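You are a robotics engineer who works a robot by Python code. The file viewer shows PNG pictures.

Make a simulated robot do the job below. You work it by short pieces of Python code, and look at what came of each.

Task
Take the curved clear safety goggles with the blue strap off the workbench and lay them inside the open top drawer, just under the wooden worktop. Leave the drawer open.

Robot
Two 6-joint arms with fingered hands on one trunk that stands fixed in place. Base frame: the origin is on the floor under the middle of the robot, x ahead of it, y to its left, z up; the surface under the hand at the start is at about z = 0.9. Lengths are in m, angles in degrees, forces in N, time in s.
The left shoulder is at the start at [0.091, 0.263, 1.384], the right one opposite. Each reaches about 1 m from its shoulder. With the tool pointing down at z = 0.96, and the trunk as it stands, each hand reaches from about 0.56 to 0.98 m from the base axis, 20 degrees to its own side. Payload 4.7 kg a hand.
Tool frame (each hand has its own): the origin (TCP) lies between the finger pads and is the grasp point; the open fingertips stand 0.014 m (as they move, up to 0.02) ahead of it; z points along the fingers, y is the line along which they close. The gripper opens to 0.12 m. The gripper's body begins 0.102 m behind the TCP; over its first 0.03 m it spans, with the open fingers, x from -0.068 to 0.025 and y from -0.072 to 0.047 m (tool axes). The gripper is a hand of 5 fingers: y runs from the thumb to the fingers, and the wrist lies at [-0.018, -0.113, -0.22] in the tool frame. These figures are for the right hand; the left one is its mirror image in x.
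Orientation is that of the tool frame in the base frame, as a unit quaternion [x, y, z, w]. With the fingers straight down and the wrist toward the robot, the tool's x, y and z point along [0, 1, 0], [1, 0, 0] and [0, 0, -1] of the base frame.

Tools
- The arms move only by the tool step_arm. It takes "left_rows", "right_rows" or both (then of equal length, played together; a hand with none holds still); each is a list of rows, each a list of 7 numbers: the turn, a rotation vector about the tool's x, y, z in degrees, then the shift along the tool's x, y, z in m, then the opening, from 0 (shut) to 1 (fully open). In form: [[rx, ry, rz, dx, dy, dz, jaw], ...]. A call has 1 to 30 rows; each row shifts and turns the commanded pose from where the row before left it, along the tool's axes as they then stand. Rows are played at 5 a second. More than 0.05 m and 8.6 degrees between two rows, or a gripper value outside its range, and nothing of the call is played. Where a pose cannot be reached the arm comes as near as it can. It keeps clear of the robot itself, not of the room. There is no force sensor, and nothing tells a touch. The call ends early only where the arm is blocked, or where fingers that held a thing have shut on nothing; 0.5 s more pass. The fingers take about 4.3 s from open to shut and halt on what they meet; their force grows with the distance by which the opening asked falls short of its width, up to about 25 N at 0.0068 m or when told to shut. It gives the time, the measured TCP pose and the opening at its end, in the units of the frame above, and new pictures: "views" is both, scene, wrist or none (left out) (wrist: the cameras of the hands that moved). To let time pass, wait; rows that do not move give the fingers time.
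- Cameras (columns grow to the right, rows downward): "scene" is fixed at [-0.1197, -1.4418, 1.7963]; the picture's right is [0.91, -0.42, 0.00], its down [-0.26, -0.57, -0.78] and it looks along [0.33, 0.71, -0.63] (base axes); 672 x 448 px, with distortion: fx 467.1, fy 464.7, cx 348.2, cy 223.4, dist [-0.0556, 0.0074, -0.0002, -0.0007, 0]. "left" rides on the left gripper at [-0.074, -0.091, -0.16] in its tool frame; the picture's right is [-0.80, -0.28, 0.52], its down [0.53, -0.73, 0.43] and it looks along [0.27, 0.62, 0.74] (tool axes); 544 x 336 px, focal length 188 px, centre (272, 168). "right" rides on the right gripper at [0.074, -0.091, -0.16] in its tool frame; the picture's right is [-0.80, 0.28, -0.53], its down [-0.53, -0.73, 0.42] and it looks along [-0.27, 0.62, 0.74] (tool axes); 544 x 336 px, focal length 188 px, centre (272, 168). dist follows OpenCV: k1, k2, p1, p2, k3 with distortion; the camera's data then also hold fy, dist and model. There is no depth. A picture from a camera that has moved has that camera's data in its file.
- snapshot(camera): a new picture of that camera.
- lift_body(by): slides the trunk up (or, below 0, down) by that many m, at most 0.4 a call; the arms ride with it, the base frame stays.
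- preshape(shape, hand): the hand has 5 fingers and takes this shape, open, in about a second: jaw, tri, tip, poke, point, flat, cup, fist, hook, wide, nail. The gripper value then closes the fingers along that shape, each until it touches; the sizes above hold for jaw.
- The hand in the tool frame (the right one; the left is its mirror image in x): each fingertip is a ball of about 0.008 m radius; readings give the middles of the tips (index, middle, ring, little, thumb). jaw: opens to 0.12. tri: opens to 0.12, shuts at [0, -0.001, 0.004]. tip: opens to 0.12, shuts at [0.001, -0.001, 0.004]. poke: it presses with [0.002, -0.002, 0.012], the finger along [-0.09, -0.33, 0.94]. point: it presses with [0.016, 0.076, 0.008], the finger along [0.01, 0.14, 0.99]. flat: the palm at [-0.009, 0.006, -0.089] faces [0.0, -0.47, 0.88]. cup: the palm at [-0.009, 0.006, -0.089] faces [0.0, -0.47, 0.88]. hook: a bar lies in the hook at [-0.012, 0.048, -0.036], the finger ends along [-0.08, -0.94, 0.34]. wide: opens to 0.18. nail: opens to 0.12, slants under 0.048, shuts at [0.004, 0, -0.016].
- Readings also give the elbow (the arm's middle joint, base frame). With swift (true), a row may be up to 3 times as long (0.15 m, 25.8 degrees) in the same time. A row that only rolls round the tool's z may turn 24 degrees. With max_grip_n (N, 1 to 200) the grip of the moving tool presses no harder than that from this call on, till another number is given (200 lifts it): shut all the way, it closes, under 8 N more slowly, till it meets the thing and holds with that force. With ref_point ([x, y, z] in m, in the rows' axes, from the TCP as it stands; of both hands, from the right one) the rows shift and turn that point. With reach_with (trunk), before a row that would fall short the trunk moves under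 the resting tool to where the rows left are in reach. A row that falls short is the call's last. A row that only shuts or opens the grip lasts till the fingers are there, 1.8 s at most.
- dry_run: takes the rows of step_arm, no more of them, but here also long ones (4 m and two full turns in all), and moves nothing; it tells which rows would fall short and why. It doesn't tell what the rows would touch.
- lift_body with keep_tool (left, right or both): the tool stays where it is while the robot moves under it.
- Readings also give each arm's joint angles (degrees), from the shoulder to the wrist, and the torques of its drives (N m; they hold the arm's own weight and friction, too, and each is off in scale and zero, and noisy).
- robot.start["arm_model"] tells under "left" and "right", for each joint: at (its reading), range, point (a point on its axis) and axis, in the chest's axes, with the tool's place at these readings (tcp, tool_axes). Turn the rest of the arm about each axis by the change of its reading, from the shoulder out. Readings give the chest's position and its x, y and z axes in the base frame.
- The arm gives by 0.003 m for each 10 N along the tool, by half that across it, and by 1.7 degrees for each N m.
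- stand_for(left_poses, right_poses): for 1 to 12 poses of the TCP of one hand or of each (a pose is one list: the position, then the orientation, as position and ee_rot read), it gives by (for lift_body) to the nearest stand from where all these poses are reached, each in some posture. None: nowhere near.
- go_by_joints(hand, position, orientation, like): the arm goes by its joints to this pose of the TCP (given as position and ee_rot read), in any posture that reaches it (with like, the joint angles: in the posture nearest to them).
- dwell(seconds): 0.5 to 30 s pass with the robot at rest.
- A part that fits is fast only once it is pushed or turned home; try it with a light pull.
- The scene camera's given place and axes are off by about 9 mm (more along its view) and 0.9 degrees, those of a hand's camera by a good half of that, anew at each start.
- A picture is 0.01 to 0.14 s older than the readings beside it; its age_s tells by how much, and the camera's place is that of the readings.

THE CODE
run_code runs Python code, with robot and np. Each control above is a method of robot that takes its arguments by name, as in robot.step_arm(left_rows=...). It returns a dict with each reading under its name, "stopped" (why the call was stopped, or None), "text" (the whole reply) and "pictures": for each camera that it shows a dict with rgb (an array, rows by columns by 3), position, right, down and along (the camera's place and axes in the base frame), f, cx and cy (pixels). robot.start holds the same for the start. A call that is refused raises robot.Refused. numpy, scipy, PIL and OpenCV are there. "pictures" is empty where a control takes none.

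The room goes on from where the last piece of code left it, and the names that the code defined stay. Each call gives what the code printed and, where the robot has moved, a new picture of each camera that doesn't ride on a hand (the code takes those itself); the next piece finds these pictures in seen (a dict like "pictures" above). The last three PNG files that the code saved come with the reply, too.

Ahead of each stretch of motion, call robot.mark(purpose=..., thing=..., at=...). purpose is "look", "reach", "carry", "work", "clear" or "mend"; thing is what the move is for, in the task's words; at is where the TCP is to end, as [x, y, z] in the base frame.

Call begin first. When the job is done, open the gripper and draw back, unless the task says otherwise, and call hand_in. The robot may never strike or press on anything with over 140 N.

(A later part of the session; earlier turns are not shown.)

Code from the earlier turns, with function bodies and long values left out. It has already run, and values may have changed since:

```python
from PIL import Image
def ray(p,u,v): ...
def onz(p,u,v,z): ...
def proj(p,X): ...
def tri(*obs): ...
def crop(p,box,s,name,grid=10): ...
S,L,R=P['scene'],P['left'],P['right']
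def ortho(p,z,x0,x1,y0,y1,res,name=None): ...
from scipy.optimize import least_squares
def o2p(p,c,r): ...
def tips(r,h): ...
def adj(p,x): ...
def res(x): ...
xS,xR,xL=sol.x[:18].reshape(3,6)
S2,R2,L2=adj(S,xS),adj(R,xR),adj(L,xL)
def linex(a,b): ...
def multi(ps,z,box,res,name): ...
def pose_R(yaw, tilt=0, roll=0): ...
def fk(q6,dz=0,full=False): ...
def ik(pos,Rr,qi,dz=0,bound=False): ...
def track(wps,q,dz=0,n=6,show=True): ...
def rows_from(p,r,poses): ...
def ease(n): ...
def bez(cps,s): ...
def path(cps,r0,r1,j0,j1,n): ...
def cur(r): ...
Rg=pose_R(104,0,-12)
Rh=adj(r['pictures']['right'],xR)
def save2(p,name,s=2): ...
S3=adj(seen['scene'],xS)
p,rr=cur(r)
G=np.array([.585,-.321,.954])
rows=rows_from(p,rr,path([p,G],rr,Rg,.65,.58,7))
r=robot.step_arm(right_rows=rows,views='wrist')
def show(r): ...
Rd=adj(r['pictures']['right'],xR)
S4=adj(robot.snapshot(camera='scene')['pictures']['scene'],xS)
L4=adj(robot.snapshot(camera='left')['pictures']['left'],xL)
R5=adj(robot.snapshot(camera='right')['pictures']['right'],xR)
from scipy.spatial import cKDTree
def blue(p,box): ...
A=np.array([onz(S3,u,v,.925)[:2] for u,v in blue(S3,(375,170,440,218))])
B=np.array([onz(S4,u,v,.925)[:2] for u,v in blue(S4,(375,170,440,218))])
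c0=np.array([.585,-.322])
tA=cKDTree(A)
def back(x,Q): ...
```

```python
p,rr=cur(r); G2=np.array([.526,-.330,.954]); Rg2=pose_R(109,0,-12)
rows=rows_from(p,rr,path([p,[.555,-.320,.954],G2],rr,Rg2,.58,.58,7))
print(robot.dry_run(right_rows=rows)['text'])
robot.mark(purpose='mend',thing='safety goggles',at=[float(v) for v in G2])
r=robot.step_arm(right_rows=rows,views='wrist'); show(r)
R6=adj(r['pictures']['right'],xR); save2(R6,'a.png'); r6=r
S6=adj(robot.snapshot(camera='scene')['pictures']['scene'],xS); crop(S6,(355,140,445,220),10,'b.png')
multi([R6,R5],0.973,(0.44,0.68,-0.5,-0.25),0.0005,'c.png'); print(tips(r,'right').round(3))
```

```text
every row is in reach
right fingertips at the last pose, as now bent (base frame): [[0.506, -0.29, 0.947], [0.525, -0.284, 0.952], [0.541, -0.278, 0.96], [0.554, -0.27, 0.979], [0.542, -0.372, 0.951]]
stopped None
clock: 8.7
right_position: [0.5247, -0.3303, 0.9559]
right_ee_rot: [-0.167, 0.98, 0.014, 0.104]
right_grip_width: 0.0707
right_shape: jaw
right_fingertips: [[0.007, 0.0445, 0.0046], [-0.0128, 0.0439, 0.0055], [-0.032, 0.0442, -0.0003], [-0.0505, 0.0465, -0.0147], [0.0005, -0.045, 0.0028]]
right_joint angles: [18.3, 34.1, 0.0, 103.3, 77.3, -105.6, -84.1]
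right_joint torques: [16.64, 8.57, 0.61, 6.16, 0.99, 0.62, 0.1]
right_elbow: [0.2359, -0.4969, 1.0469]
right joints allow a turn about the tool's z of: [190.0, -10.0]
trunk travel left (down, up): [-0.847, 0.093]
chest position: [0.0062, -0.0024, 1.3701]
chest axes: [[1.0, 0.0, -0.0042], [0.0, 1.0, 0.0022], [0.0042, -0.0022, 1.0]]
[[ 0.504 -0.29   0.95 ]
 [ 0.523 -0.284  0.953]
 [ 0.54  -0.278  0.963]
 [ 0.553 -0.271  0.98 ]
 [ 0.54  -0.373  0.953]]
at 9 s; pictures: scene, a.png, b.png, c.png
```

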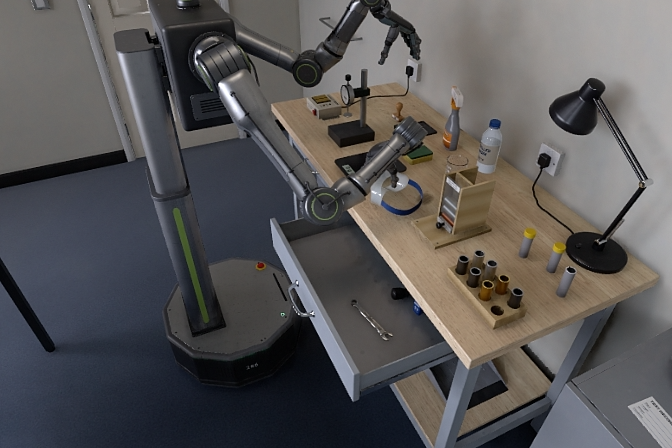

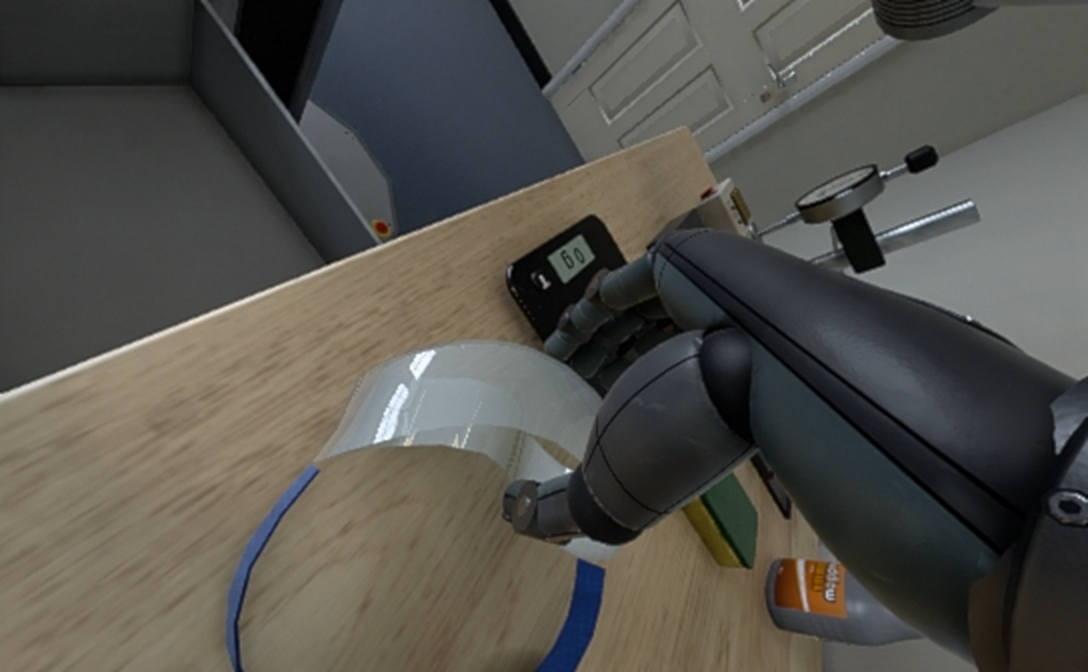

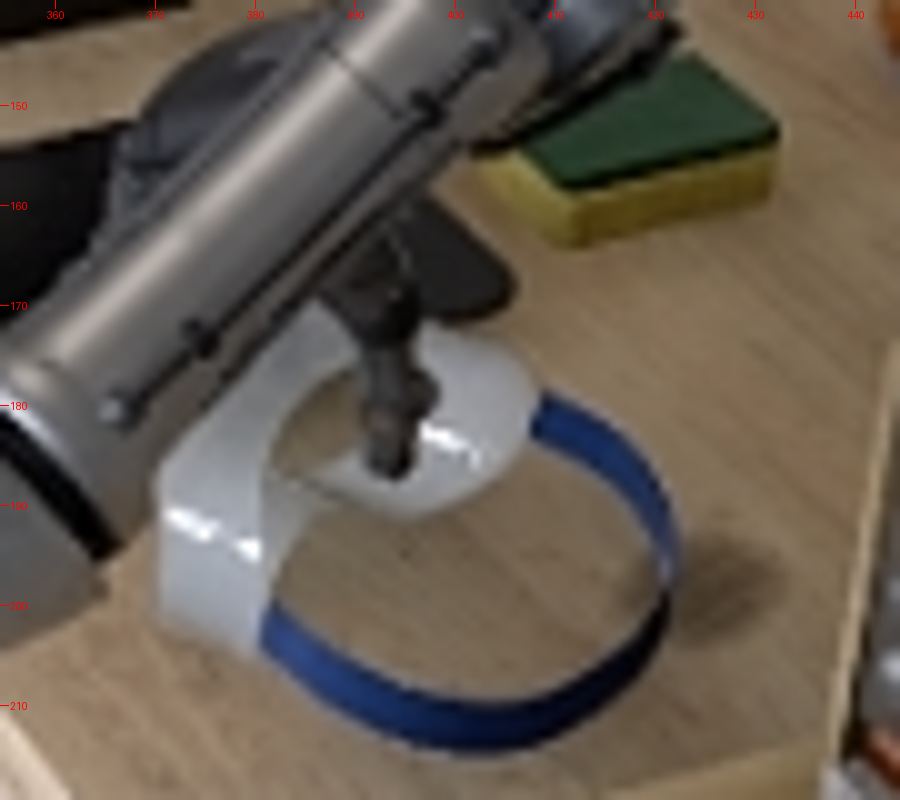

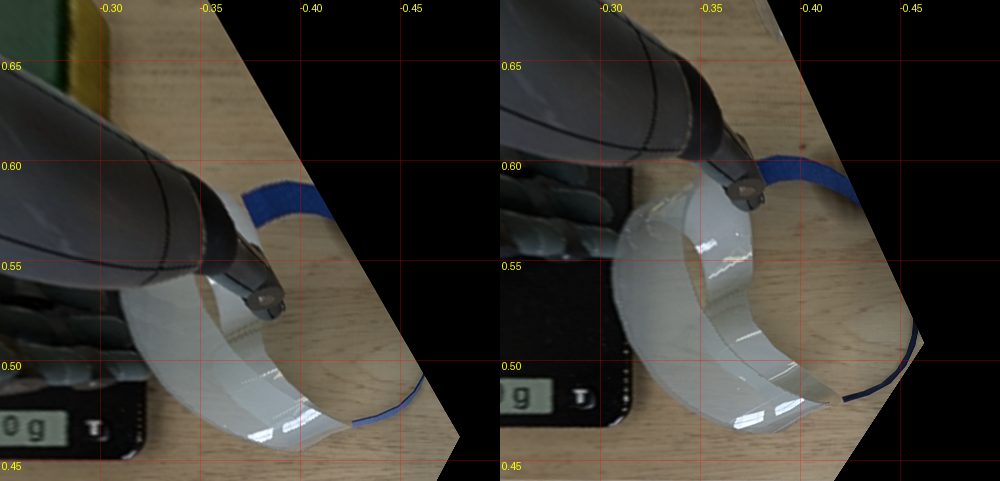

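```python
robot.mark(purpose='reach',thing='safety goggles',at=[float(v) for v in G2])
r=robot.step_arm(right_rows=[[0,0,0,0,0,0,0]],max_grip_n=10,views='wrist'); show(r)
R7=adj(r['pictures']['right'],xR); save2(R7,'a.png'); r7=r
S7=adj(robot.snapshot(camera='scene')['pictures']['scene'],xS); crop(S7,(355,140,445,220),10,'b.png')
```

```text
stopped None
clock: 10.8
right_position: [0.5247, -0.3303, 0.9556]
right_ee_rot: [-0.166, 0.981, 0.014, 0.103]
right_grip_width: 0.0368
right_shape: jaw
right_fingertips: [[0.0071, 0.026, 0.0039], [-0.0132, 0.0265, 0.0047], [-0.0336, 0.0218, -0.0001], [-0.0498, 0.023, -0.0154], [0.0006, -0.0306, 0.0025]]
right_joint angles: [18.3, 34.1, 0.0, 103.2, 77.4, -105.6, -84.1]
right_joint torques: [16.55, 7.99, 0.37, 6.47, 0.94, 0.56, 0.15]
right_elbow: [0.2359, -0.4969, 1.0469]
right joints allow a turn about the tool's z of: [190.0, -10.0]
trunk travel left (down, up): [-0.847, 0.093]
chest position: [0.0064, -0.0024, 1.37]
chest axes: [[1.0, 0.0, -0.0043], [0.0, 1.0, 0.0022], [0.0043, -0.0022, 1.0]]
at 11 s; pictures: scene, a.png, b.png
```

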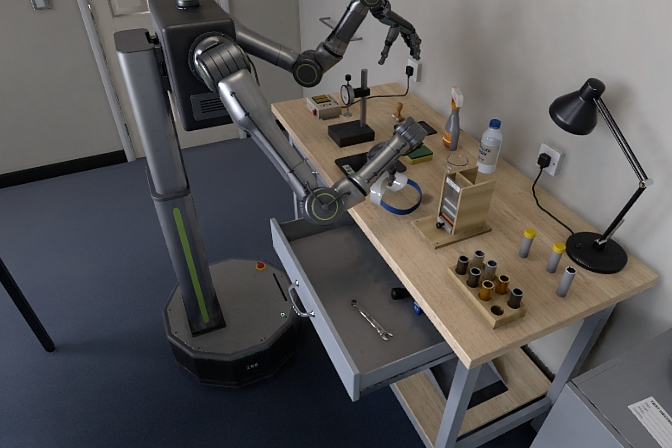

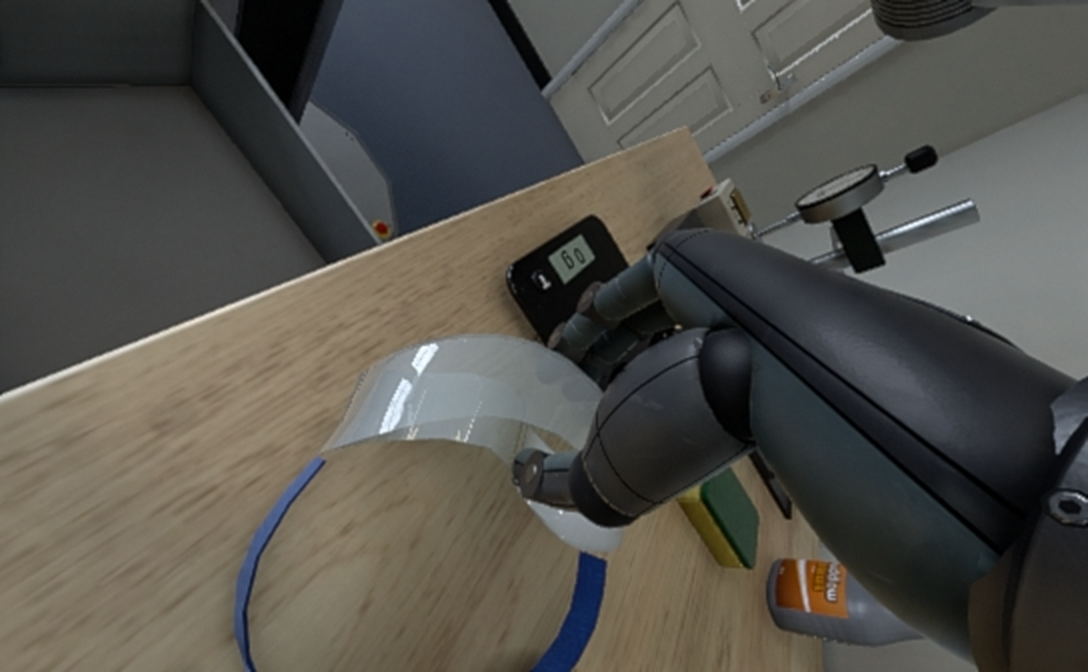

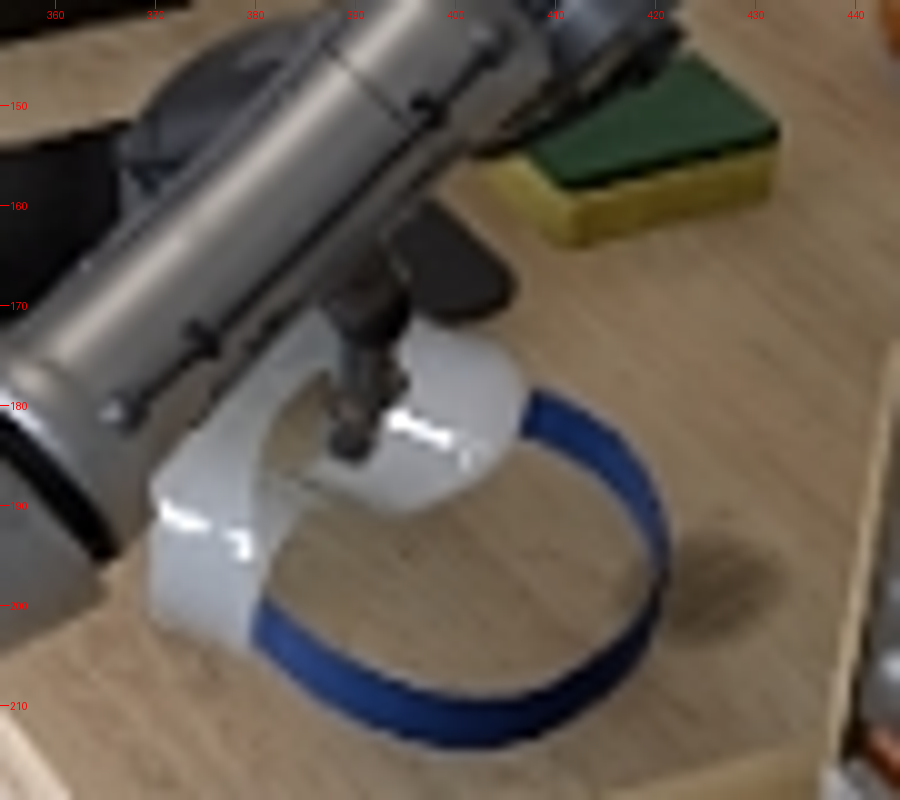

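```python
print('corner',tri((Rh,46.5,49.5),(R6,95.5,42)),[onz(R6,95.5,42,z).round(3) for z in (.74,.75)],[onz(R6,5,42.5,z).round(3) for z in (.74,.75)])
print('foot',linex((S2,310,235),(R6,162,130.5)))
print('edge',[onz(R6,u,v,.897).round(3) for u,v in [(0,197.5),(162,132.5)]])
print('wrench',onz(S2,353,302,.75).round(3),'handle',onz(S2,392,292,.76).round(3),'leg',onz(S2,50,350,0).round(2))
p,rr=cur(r); Rp=pose_R(92,0,-12)
U=p+[-.008,-.002,.045]; HD=np.array([.288,-.385,.985]); 
ps1=path([p,p+[0,0,.03],U],rr,rr,0,0,5)
ps2=path([U,U+[-.05,-.012,.02],HD+[0.01,0,.04],HD],rr,Rp,0,0,14)
ps3=path([HD,[.288,-.385,.80]],Rp,Rp,0,0,10)
print(robot.dry_run(right_rows=rows_from(p,rr,ps1+ps2+ps3))['text'])
robot.mark(purpose='carry',thing='safety goggles',at=[.288,-.385,.805])
r=robot.step_arm(right_rows=rows_from(p,rr,ps1),views='wrist'); show(r)
R8=adj(r['pictures']['right'],xR); save2(R8,'a.png'); r8=r
S8=adj(robot.snapshot(camera='scene')['pictures']['scene'],xS); crop(S8,(355,140,445,220),10,'b.png')
```

```text
corner (array([ 0.1705, -0.2622,  0.7372]), [0.0002, 0.0002]) [array([ 0.172, -0.264,  0.74 ]), array([ 0.18 , -0.269,  0.75 ])] [array([ 0.171, -0.366,  0.74 ]), array([ 0.179, -0.368,  0.75 ])]
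foot (array([ 0.29 , -0.267,  0.742]), array([ 0.35 , -0.267,  0.742]))
edge [array([ 0.398, -0.46 ,  0.897]), array([ 0.397, -0.349,  0.897])]
wrench [ 0.291 -0.614  0.75 ] handle [ 0.411 -0.634  0.76 ] leg [-0.82  0.28 -0.  ]
every row is in reach
right fingertips at the last pose, as now bent (base frame): [[0.283, -0.359, 0.793], [0.302, -0.358, 0.796], [0.321, -0.361, 0.805], [0.334, -0.36, 0.823], [0.29, -0.414, 0.795]]
stopped None
clock: 12.2
right_position: [0.5188, -0.3324, 0.9991]
right_ee_rot: [-0.166, 0.981, 0.014, 0.103]
right_grip_width: 0.0344
right_shape: jaw
right_fingertips: [[0.0065, 0.0244, 0.0038], [-0.0135, 0.0246, 0.0055], [-0.0329, 0.0214, 0.0008], [-0.0505, 0.0219, -0.0159], [-0.0002, -0.0304, 0.0038]]
right_joint angles: [19.9, 37.8, 0.0, 107.7, 82.8, -106.2, -77.8]
right_joint torques: [17.18, 9.81, 0.86, 5.59, 1.08, 0.89, 0.11]
right_elbow: [0.2423, -0.5184, 1.0681]
right joints allow a turn about the tool's z of: [170.0, -10.0]
trunk travel left (down, up): [-0.847, 0.093]
chest position: [0.0063, -0.0026, 1.3701]
chest axes: [[1.0, 0.0, -0.0042], [0.0, 1.0, 0.0024], [0.0042, -0.0024, 1.0]]
at 12 s; pictures: scene, a.png, b.png
```

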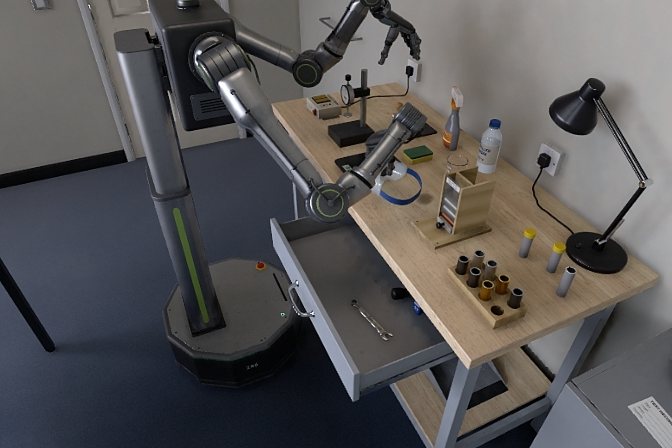

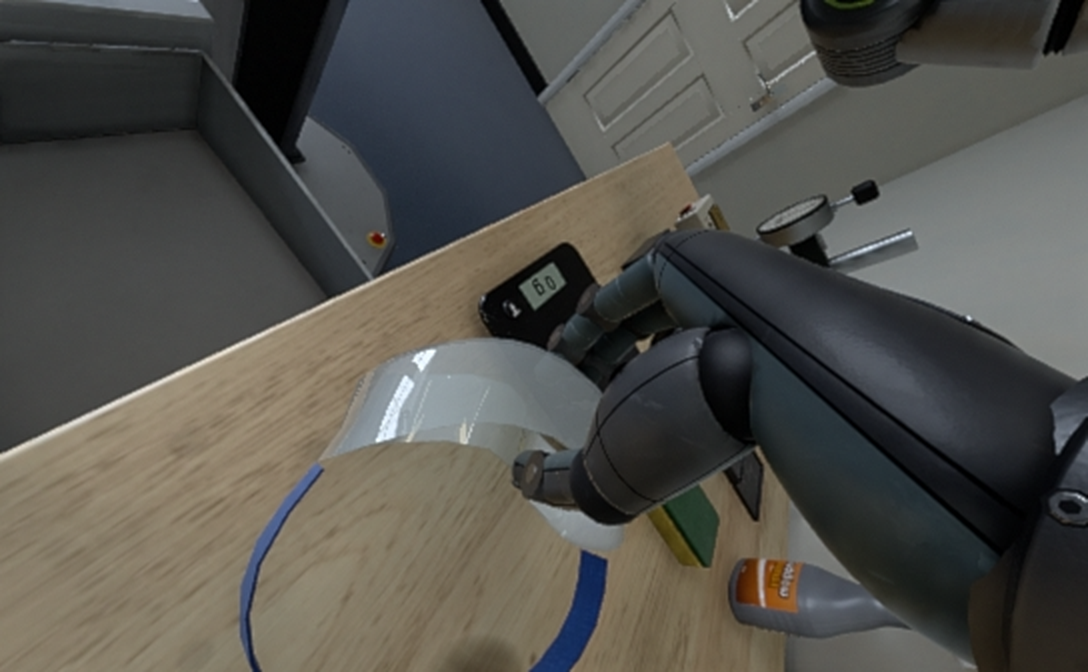

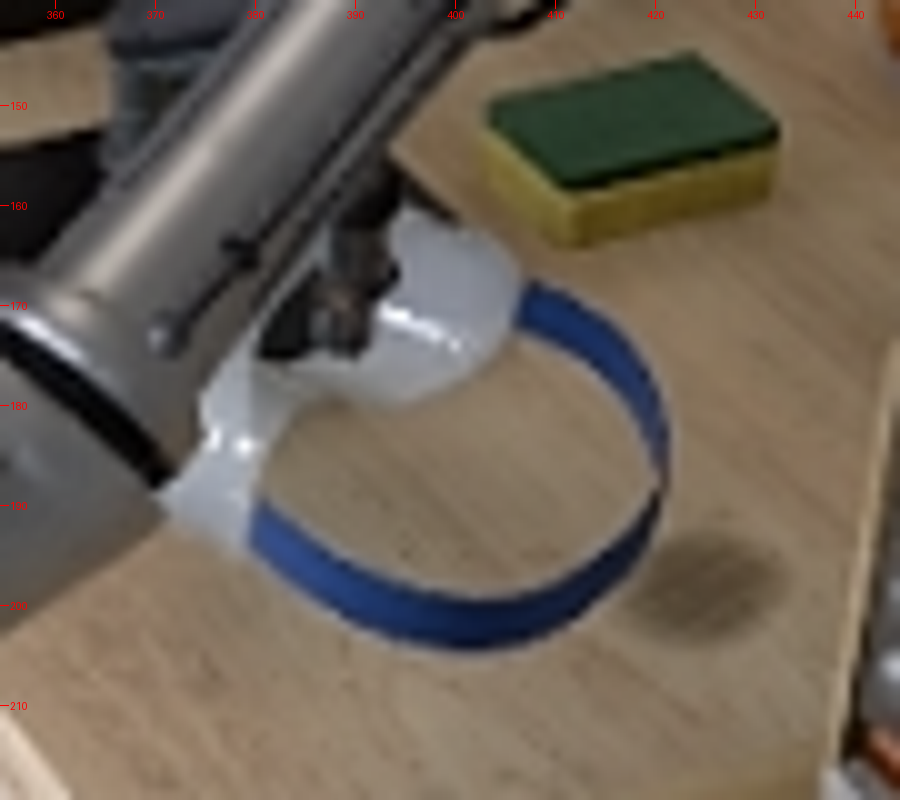

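```python
p,rr=cur(r); HD=np.array([.287,-.385,.975])
ps2=path([p,p+[-.05,-.012,.015],HD+[0.005,0,.045],HD],rr,Rp,0,0,14)
r=robot.step_arm(right_rows=rows_from(p,rr,ps2),views='wrist'); show(r)
R9=adj(r['pictures']['right'],xR); save2(R9,'a.png'); r9=r
S9=adj(robot.snapshot(camera='scene')['pictures']['scene'],xS); crop(S9,(255,150,405,290),7,'b.png')
```

```text
stopped None
clock: 15.3
right_position: [0.2874, -0.3836, 0.9751]
right_ee_rot: [-0.018, 0.994, 0.005, 0.104]
right_grip_width: 0.0332
right_shape: jaw
right_fingertips: [[0.0071, 0.0249, 0.0052], [-0.0135, 0.0246, 0.0055], [-0.0317, 0.0215, -0.0001], [-0.0505, 0.0219, -0.0159], [-0.0002, -0.0304, 0.0038]]
right_joint angles: [-25.0, 69.5, 0.0, 136.6, 88.9, -58.5, -69.6]
right_joint torques: [0.95, 11.86, 0.55, 5.84, 0.84, 1.08, 0.05]
right_elbow: [-0.0194, -0.6625, 1.2345]
right joints allow a turn about the tool's z of: [50.0, -50.0]
trunk travel left (down, up): [-0.847, 0.093]
chest position: [0.0045, -0.0042, 1.3707]
chest axes: [[1.0, 0.0, -0.003], [0.0, 1.0, 0.0029], [0.003, -0.0029, 1.0]]
at 15 s; pictures: scene, a.png, b.png
```

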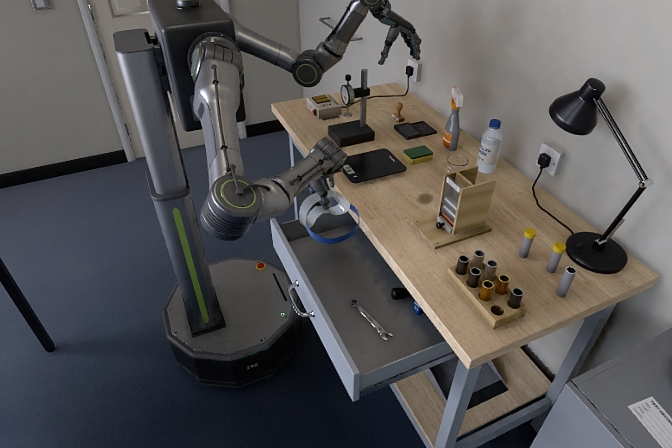

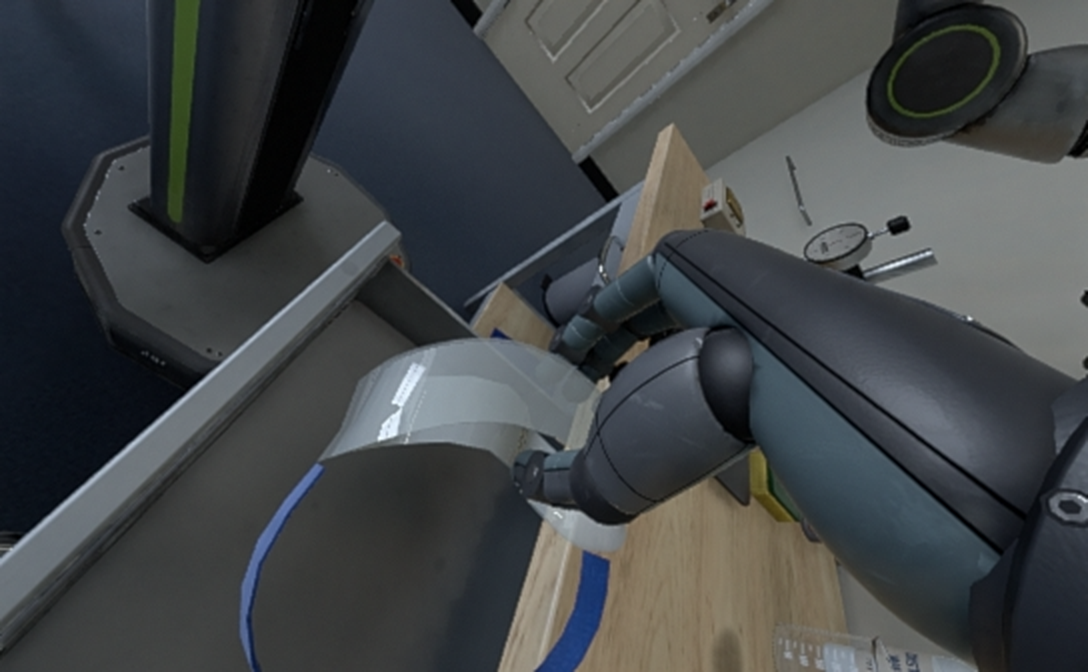

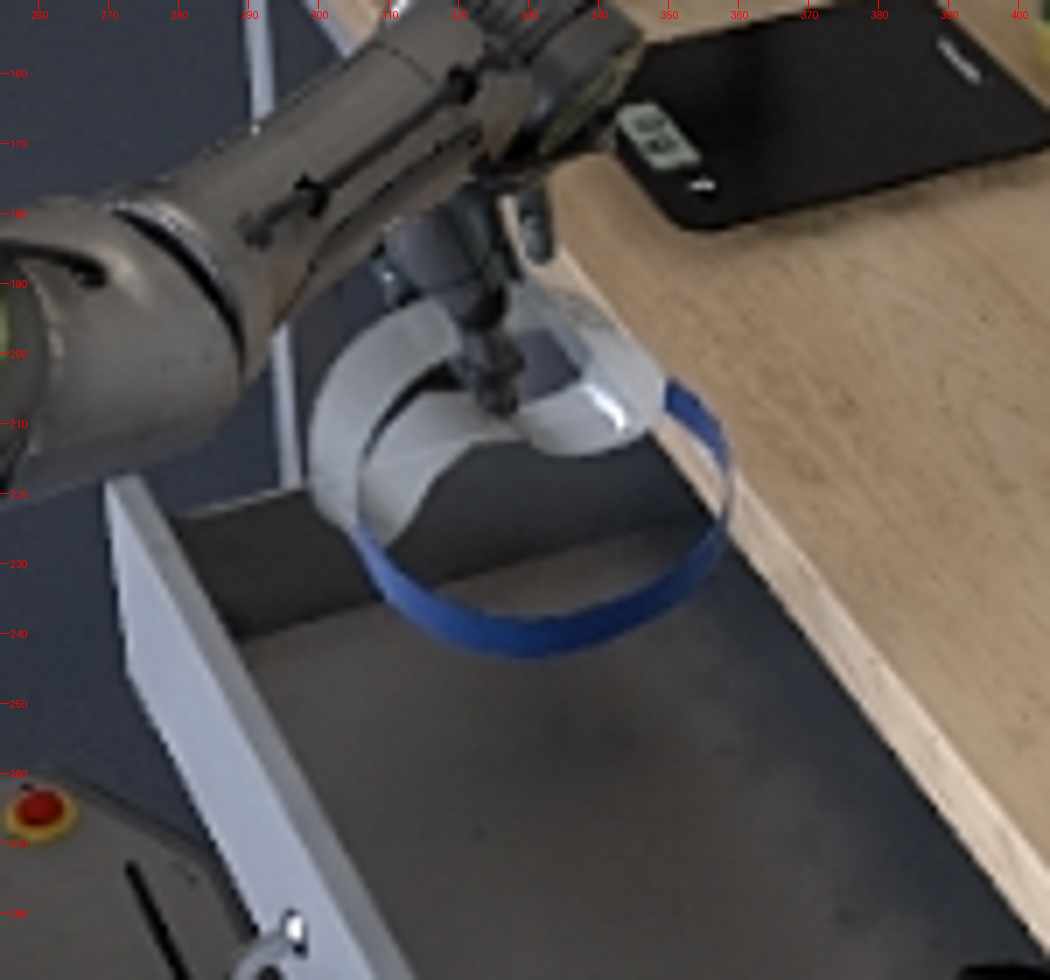

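```python
crop(R9,(150,100,260,190),9,'a.png')
print('near',tri((S9,306.5,226.5),(R9,159.5,234)),'far',tri((S9,350,206),(R9,298,278)))
print('corner',tri((Rh,46.5,49.5),(R6,95.5,42),(R8,98.5,64),(R9,177,149)))
print('top corner',tri((Rh,42,7),(R8,100.5,27),(R9,193,130)))
print('worktop edge',onz(R9,270,325,.897))
multi([R9,S9],0.945,(0.15,0.45,-0.6,-0.3),0.0005,'b.png')
```

```text
near (array([ 0.2157, -0.4489,  0.9408]), [0.0011, 0.0011]) far (array([ 0.3683, -0.4225,  0.953 ]), [0.0016, 0.0016])
corner (array([ 0.1778, -0.2672,  0.7467]), [0.001, 0.0001, 0.0003, 0.001])
top corner (array([ 0.1758, -0.2653,  0.829 ]), [0.0029, 0.0019, 0.0014])
worktop edge [ 0.40004848 -0.46964287  0.897     ]
at 15 s; pictures: a.png, b.png
```

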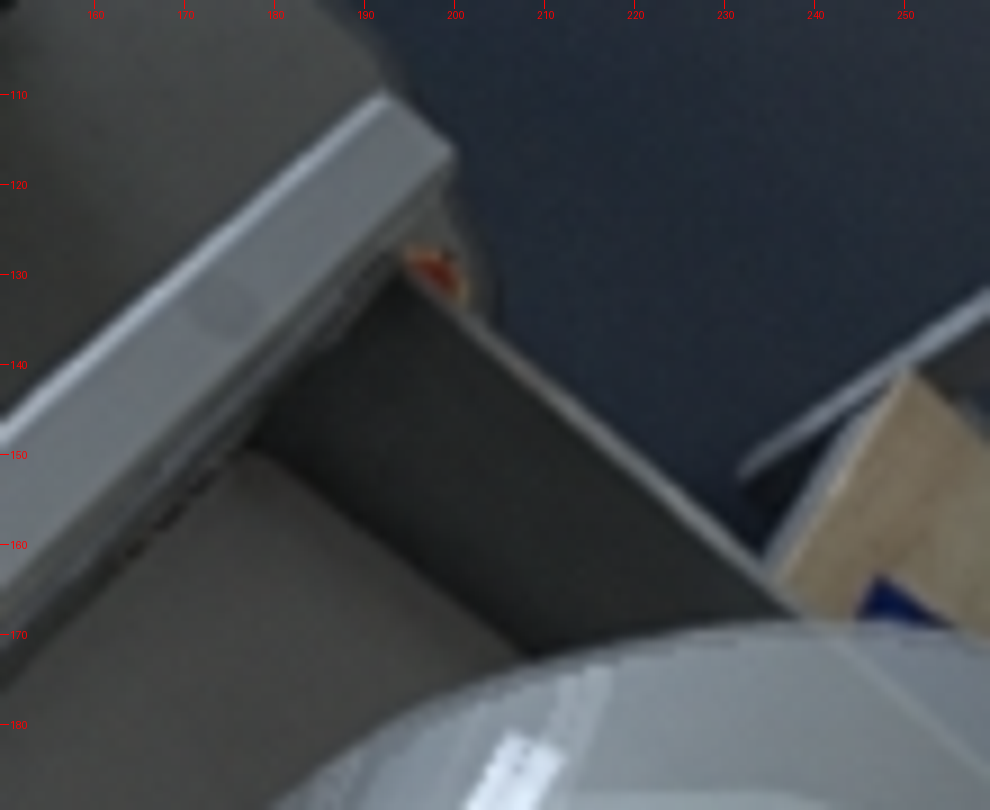

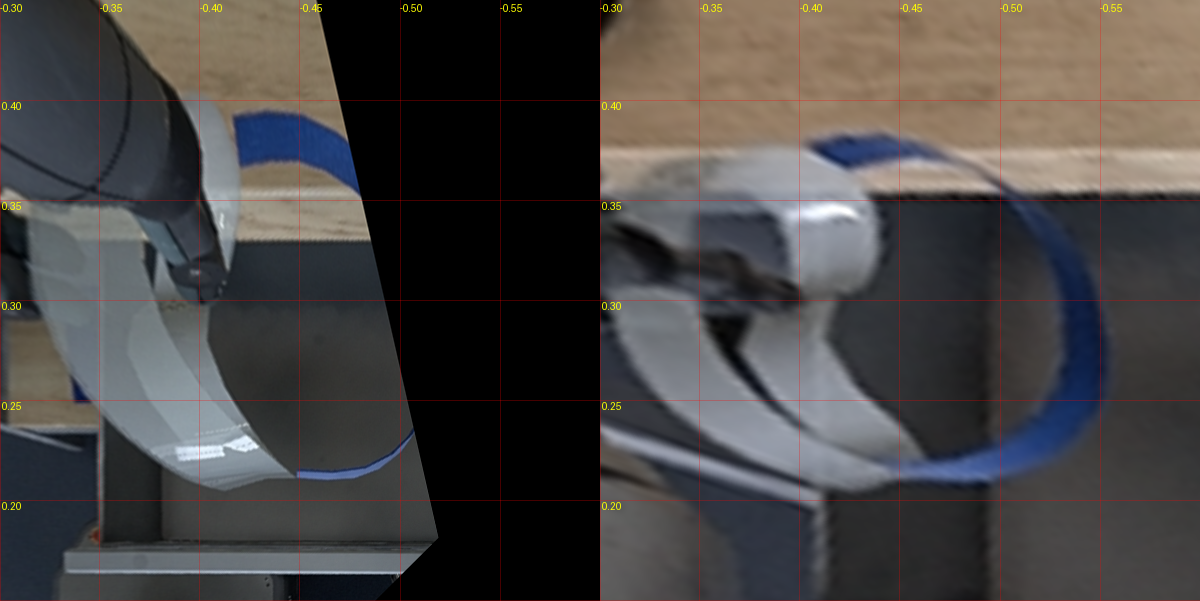

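```python
p,rr=cur(r); D=np.array([.285,-.385,.807])
rows=rows_from(p,rr,path([p,[.283,-.385,.9],D],rr,Rp,0,0,13))
print(robot.dry_run(right_rows=rows)['text'])
robot.mark(purpose='carry',thing='safety goggles',at=[float(v) for v in D])
r=robot.step_arm(right_rows=rows,views='wrist'); show(r)
R10=adj(r['pictures']['right'],xR); save2(R10,'a.png'); r10=r
S10=adj(robot.snapshot(camera='scene')['pictures']['scene'],xS); crop(S10,(255,180,405,320),7,'b.png')
Image.fromarray(((R9['rgb'].astype(int)+R10['rgb'])//2).astype(np.uint8)).crop((90,140,340,336)).resize((1000,784),Image.BICUBIC).save('c.png')
```

```text
every row is in reach
right fingertips at the last pose, as now bent (base frame): [[0.277, -0.362, 0.8], [0.297, -0.361, 0.805], [0.315, -0.364, 0.813], [0.329, -0.363, 0.832], [0.286, -0.417, 0.803]]
stopped None
clock: 18.2
right_position: [0.284, -0.3871, 0.8088]
right_ee_rot: [-0.018, 0.995, 0.002, 0.103]
right_grip_width: 0.0351
right_shape: jaw
right_fingertips: [[0.0068, 0.0253, 0.0045], [-0.0135, 0.0246, 0.0055], [-0.0333, 0.0224, -0.0009], [-0.0505, 0.0219, -0.0159], [-0.0003, -0.0299, 0.0027]]
right_joint angles: [-23.4, 40.1, 0.0, 116.6, 74.3, -74.4, -91.9]
right_joint torques: [-0.46, 8.7, 0.8, 7.44, 1.06, 0.32, 0.02]
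right_elbow: [-0.0671, -0.5341, 1.0646]
right joints allow a turn about the tool's z of: [160.0, -50.0]
trunk travel left (down, up): [-0.847, 0.093]
chest position: [0.0043, -0.0037, 1.3707]
chest axes: [[1.0, 0.0, -0.0029], [0.0, 1.0, 0.0025], [0.0029, -0.0025, 1.0]]
at 18 s; pictures: scene, a.png, b.png, c.png
```

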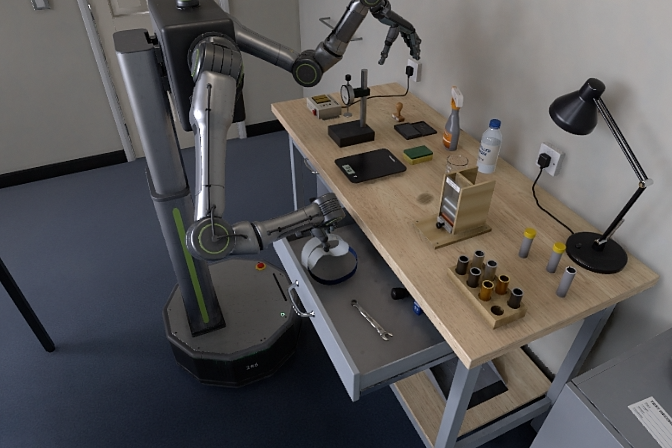

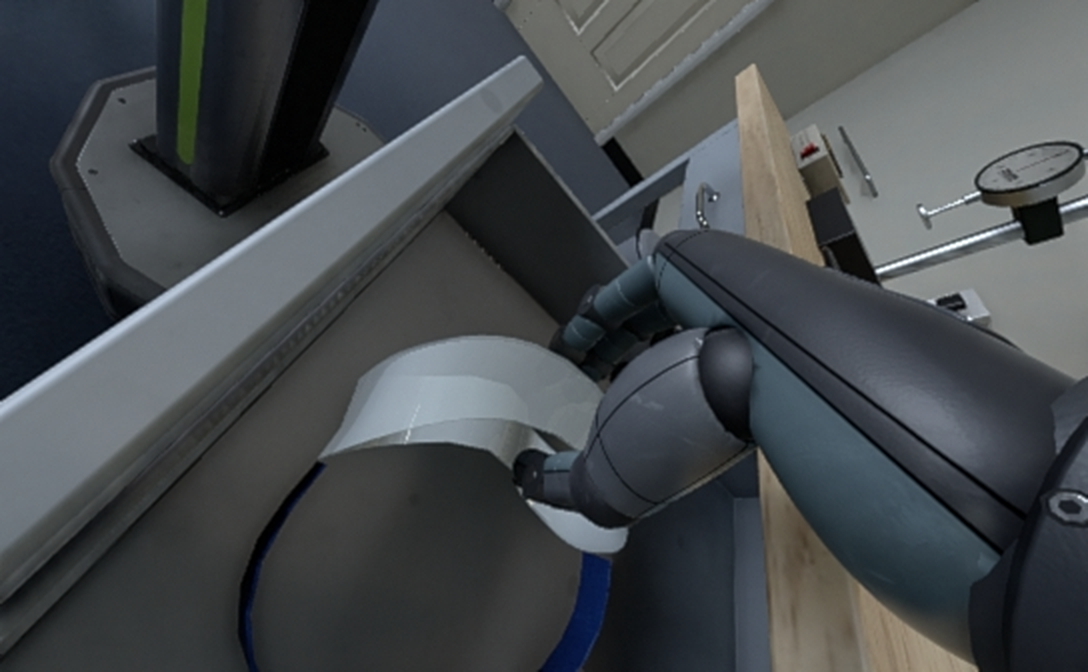

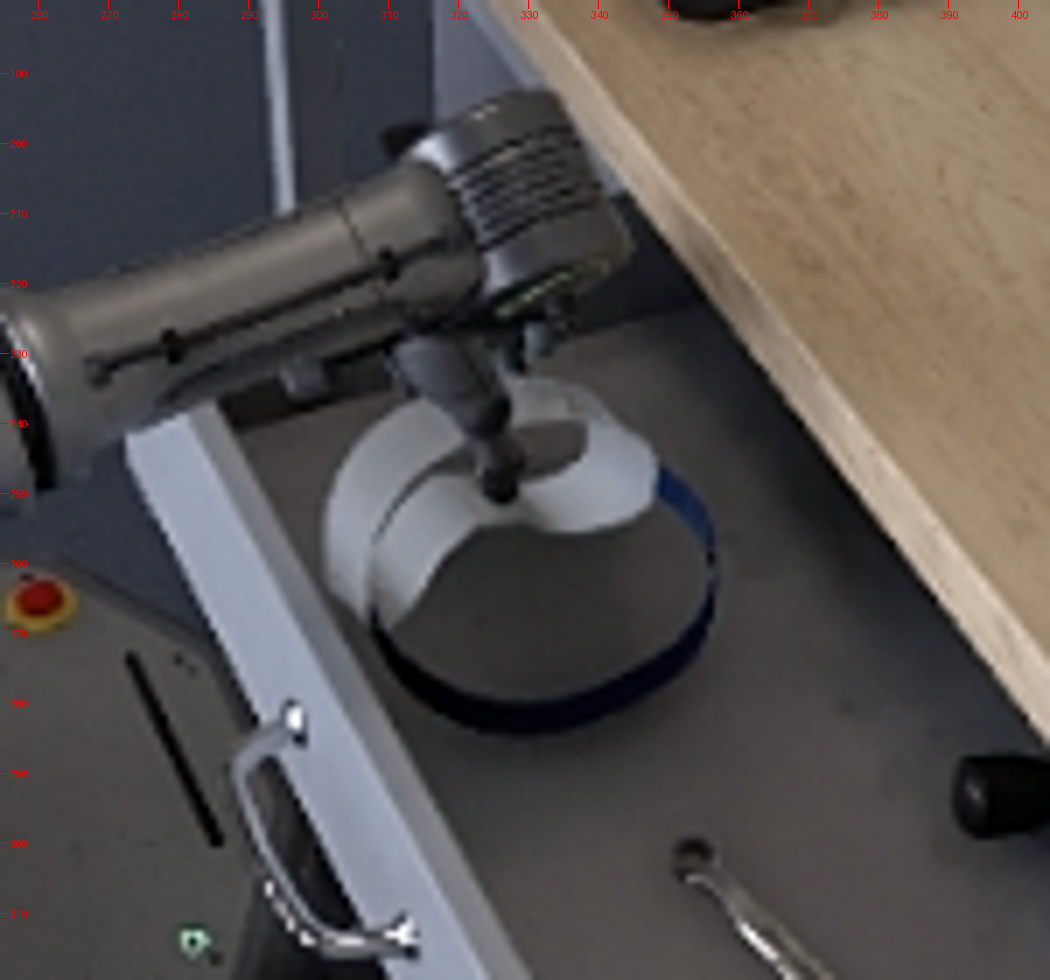

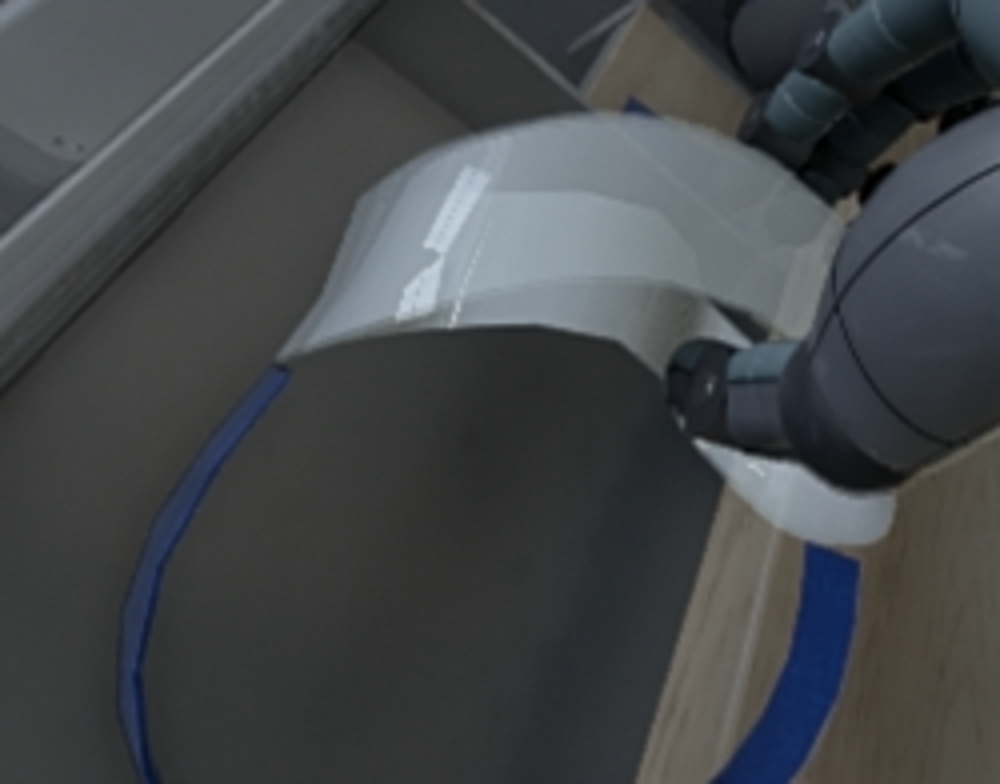

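```python
print('corner',tri((Rh,46.5,49.5),(R6,95.5,42),(R8,98.5,64),(R9,177,149),(R10,221.5,104.3)),tri((R9,177,149),(R10,221.5,104.3)))
print('near',tri((S10,308,267.5),(R10,159.5,233.5)),'far',tri((S10,348.8,249),(R10,298.5,278)))
print('on table near',tri((S7,380.3,202),(R7,160,231)),'far',tri((S7,407,181),(R7,296,278)))
ims=[Image.fromarray(q['rgb']).crop((140,155,330,295)).resize((570,420),Image.BICUBIC) for q in (R7,R9,R10)]
W=Image.new('RGB',(1710,420)); [W.paste(i,(570*k,0)) for k,i in enumerate(ims)]; W.save('a.png')
```

```text
corner (array([ 0.1781, -0.2674,  0.7467]), [0.0012, 0.0003, 0.0005, 0.0008, 0.0011]) (array([ 0.1784, -0.2679,  0.746 ]), [0.0004, 0.0004])
near (array([ 0.2115, -0.4533,  0.7808]), [0.0011, 0.0011]) far (array([ 0.3652, -0.4262,  0.7829]), [0.0025, 0.0025])
on table near (array([ 0.4742, -0.416 ,  0.9307]), [0.0016, 0.0016]) far (array([ 0.6172, -0.3419,  0.9263]), [0.0001, 0.0001])
at 18 s; pictures: a.png
```

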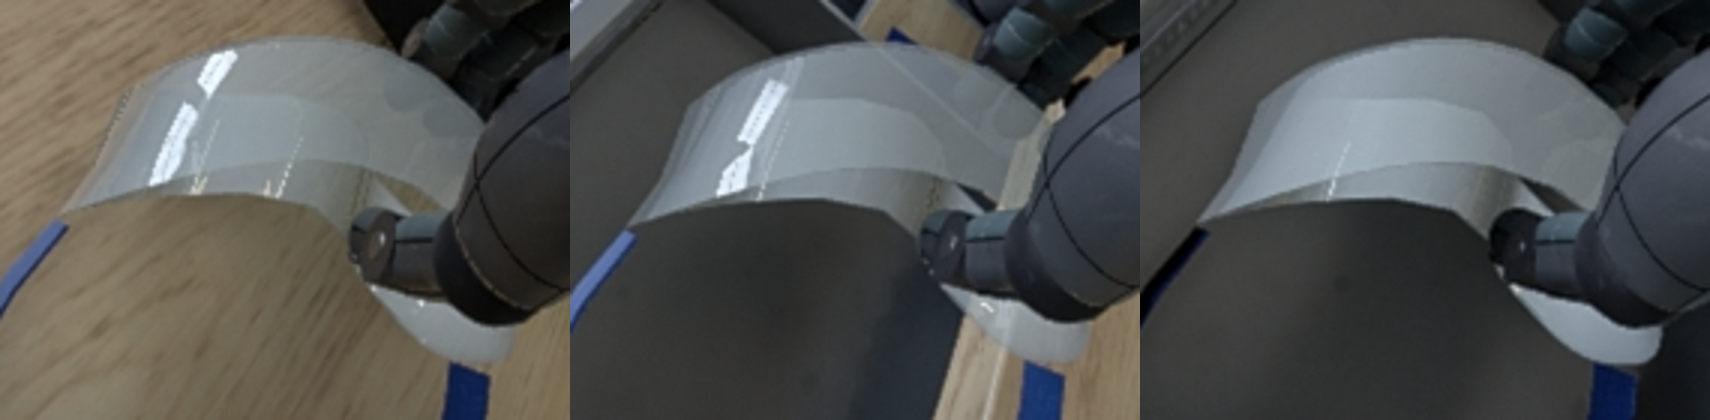

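```python
p,rr=cur(r); E=np.array([.30,-.43,1.02])
ps=[(p,rr,.62)]+path([p,p+[0,0,.12],E],rr,rr,.62,1.0,11)
rows=rows_from(p,rr,ps); rows[0]=[0,0,0,0,0,0,.62]
d=robot.dry_run(right_rows=rows); print(d['text'])
assert 'every row is in reach' in d['text']
robot.mark(purpose='clear',thing='safety goggles',at=[float(v) for v in E])
r=robot.step_arm(right_rows=rows,views='wrist'); show(r)
R11=adj(r['pictures']['right'],xR); save2(R11,'a.png')
S11=adj(robot.snapshot(camera='scene')['pictures']['scene'],xS); save2(S11,'b.png')
df=np.abs(S11['rgb'].astype(int)-S['rgb']).max(2); Image.fromarray(np.clip(df*4,0,255).astype(np.uint8)).resize((1344,896)).save('c.png')
```

```text
every row is in reach
right fingertips at the last pose, as now bent (base frame): [[0.293, -0.403, 1.012], [0.312, -0.403, 1.016], [0.331, -0.406, 1.025], [0.344, -0.405, 1.043], [0.301, -0.459, 1.016]]
stopped None
clock: 22.3
right_position: [0.2992, -0.4293, 1.0207]
right_ee_rot: [-0.019, 0.994, -0.001, 0.105]
right_grip_width: 0.1142
right_shape: jaw
right_fingertips: [[0.0071, 0.0663, 0.0051], [-0.0136, 0.0681, 0.0051], [-0.0332, 0.0689, -0.0003], [-0.0512, 0.0672, -0.0219], [0.0004, -0.0689, 0.0017]]
right_joint angles: [-33.4, 93.4, 0.0, 133.0, 109.5, -37.9, -83.4]
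right_joint torques: [3.08, 11.95, 0.48, 3.06, 0.77, 0.62, 0.02]
right_elbow: [0.0306, -0.6923, 1.3988]
right joints allow a turn about the tool's z of: [10.0, -60.0]
trunk travel left (down, up): [-0.847, 0.093]
chest position: [0.0047, -0.0042, 1.3707]
chest axes: [[1.0, 0.0, -0.0032], [0.0, 1.0, 0.0029], [0.0032, -0.0029, 1.0]]
at 22 s; pictures: scene, a.png, b.png, c.png
```

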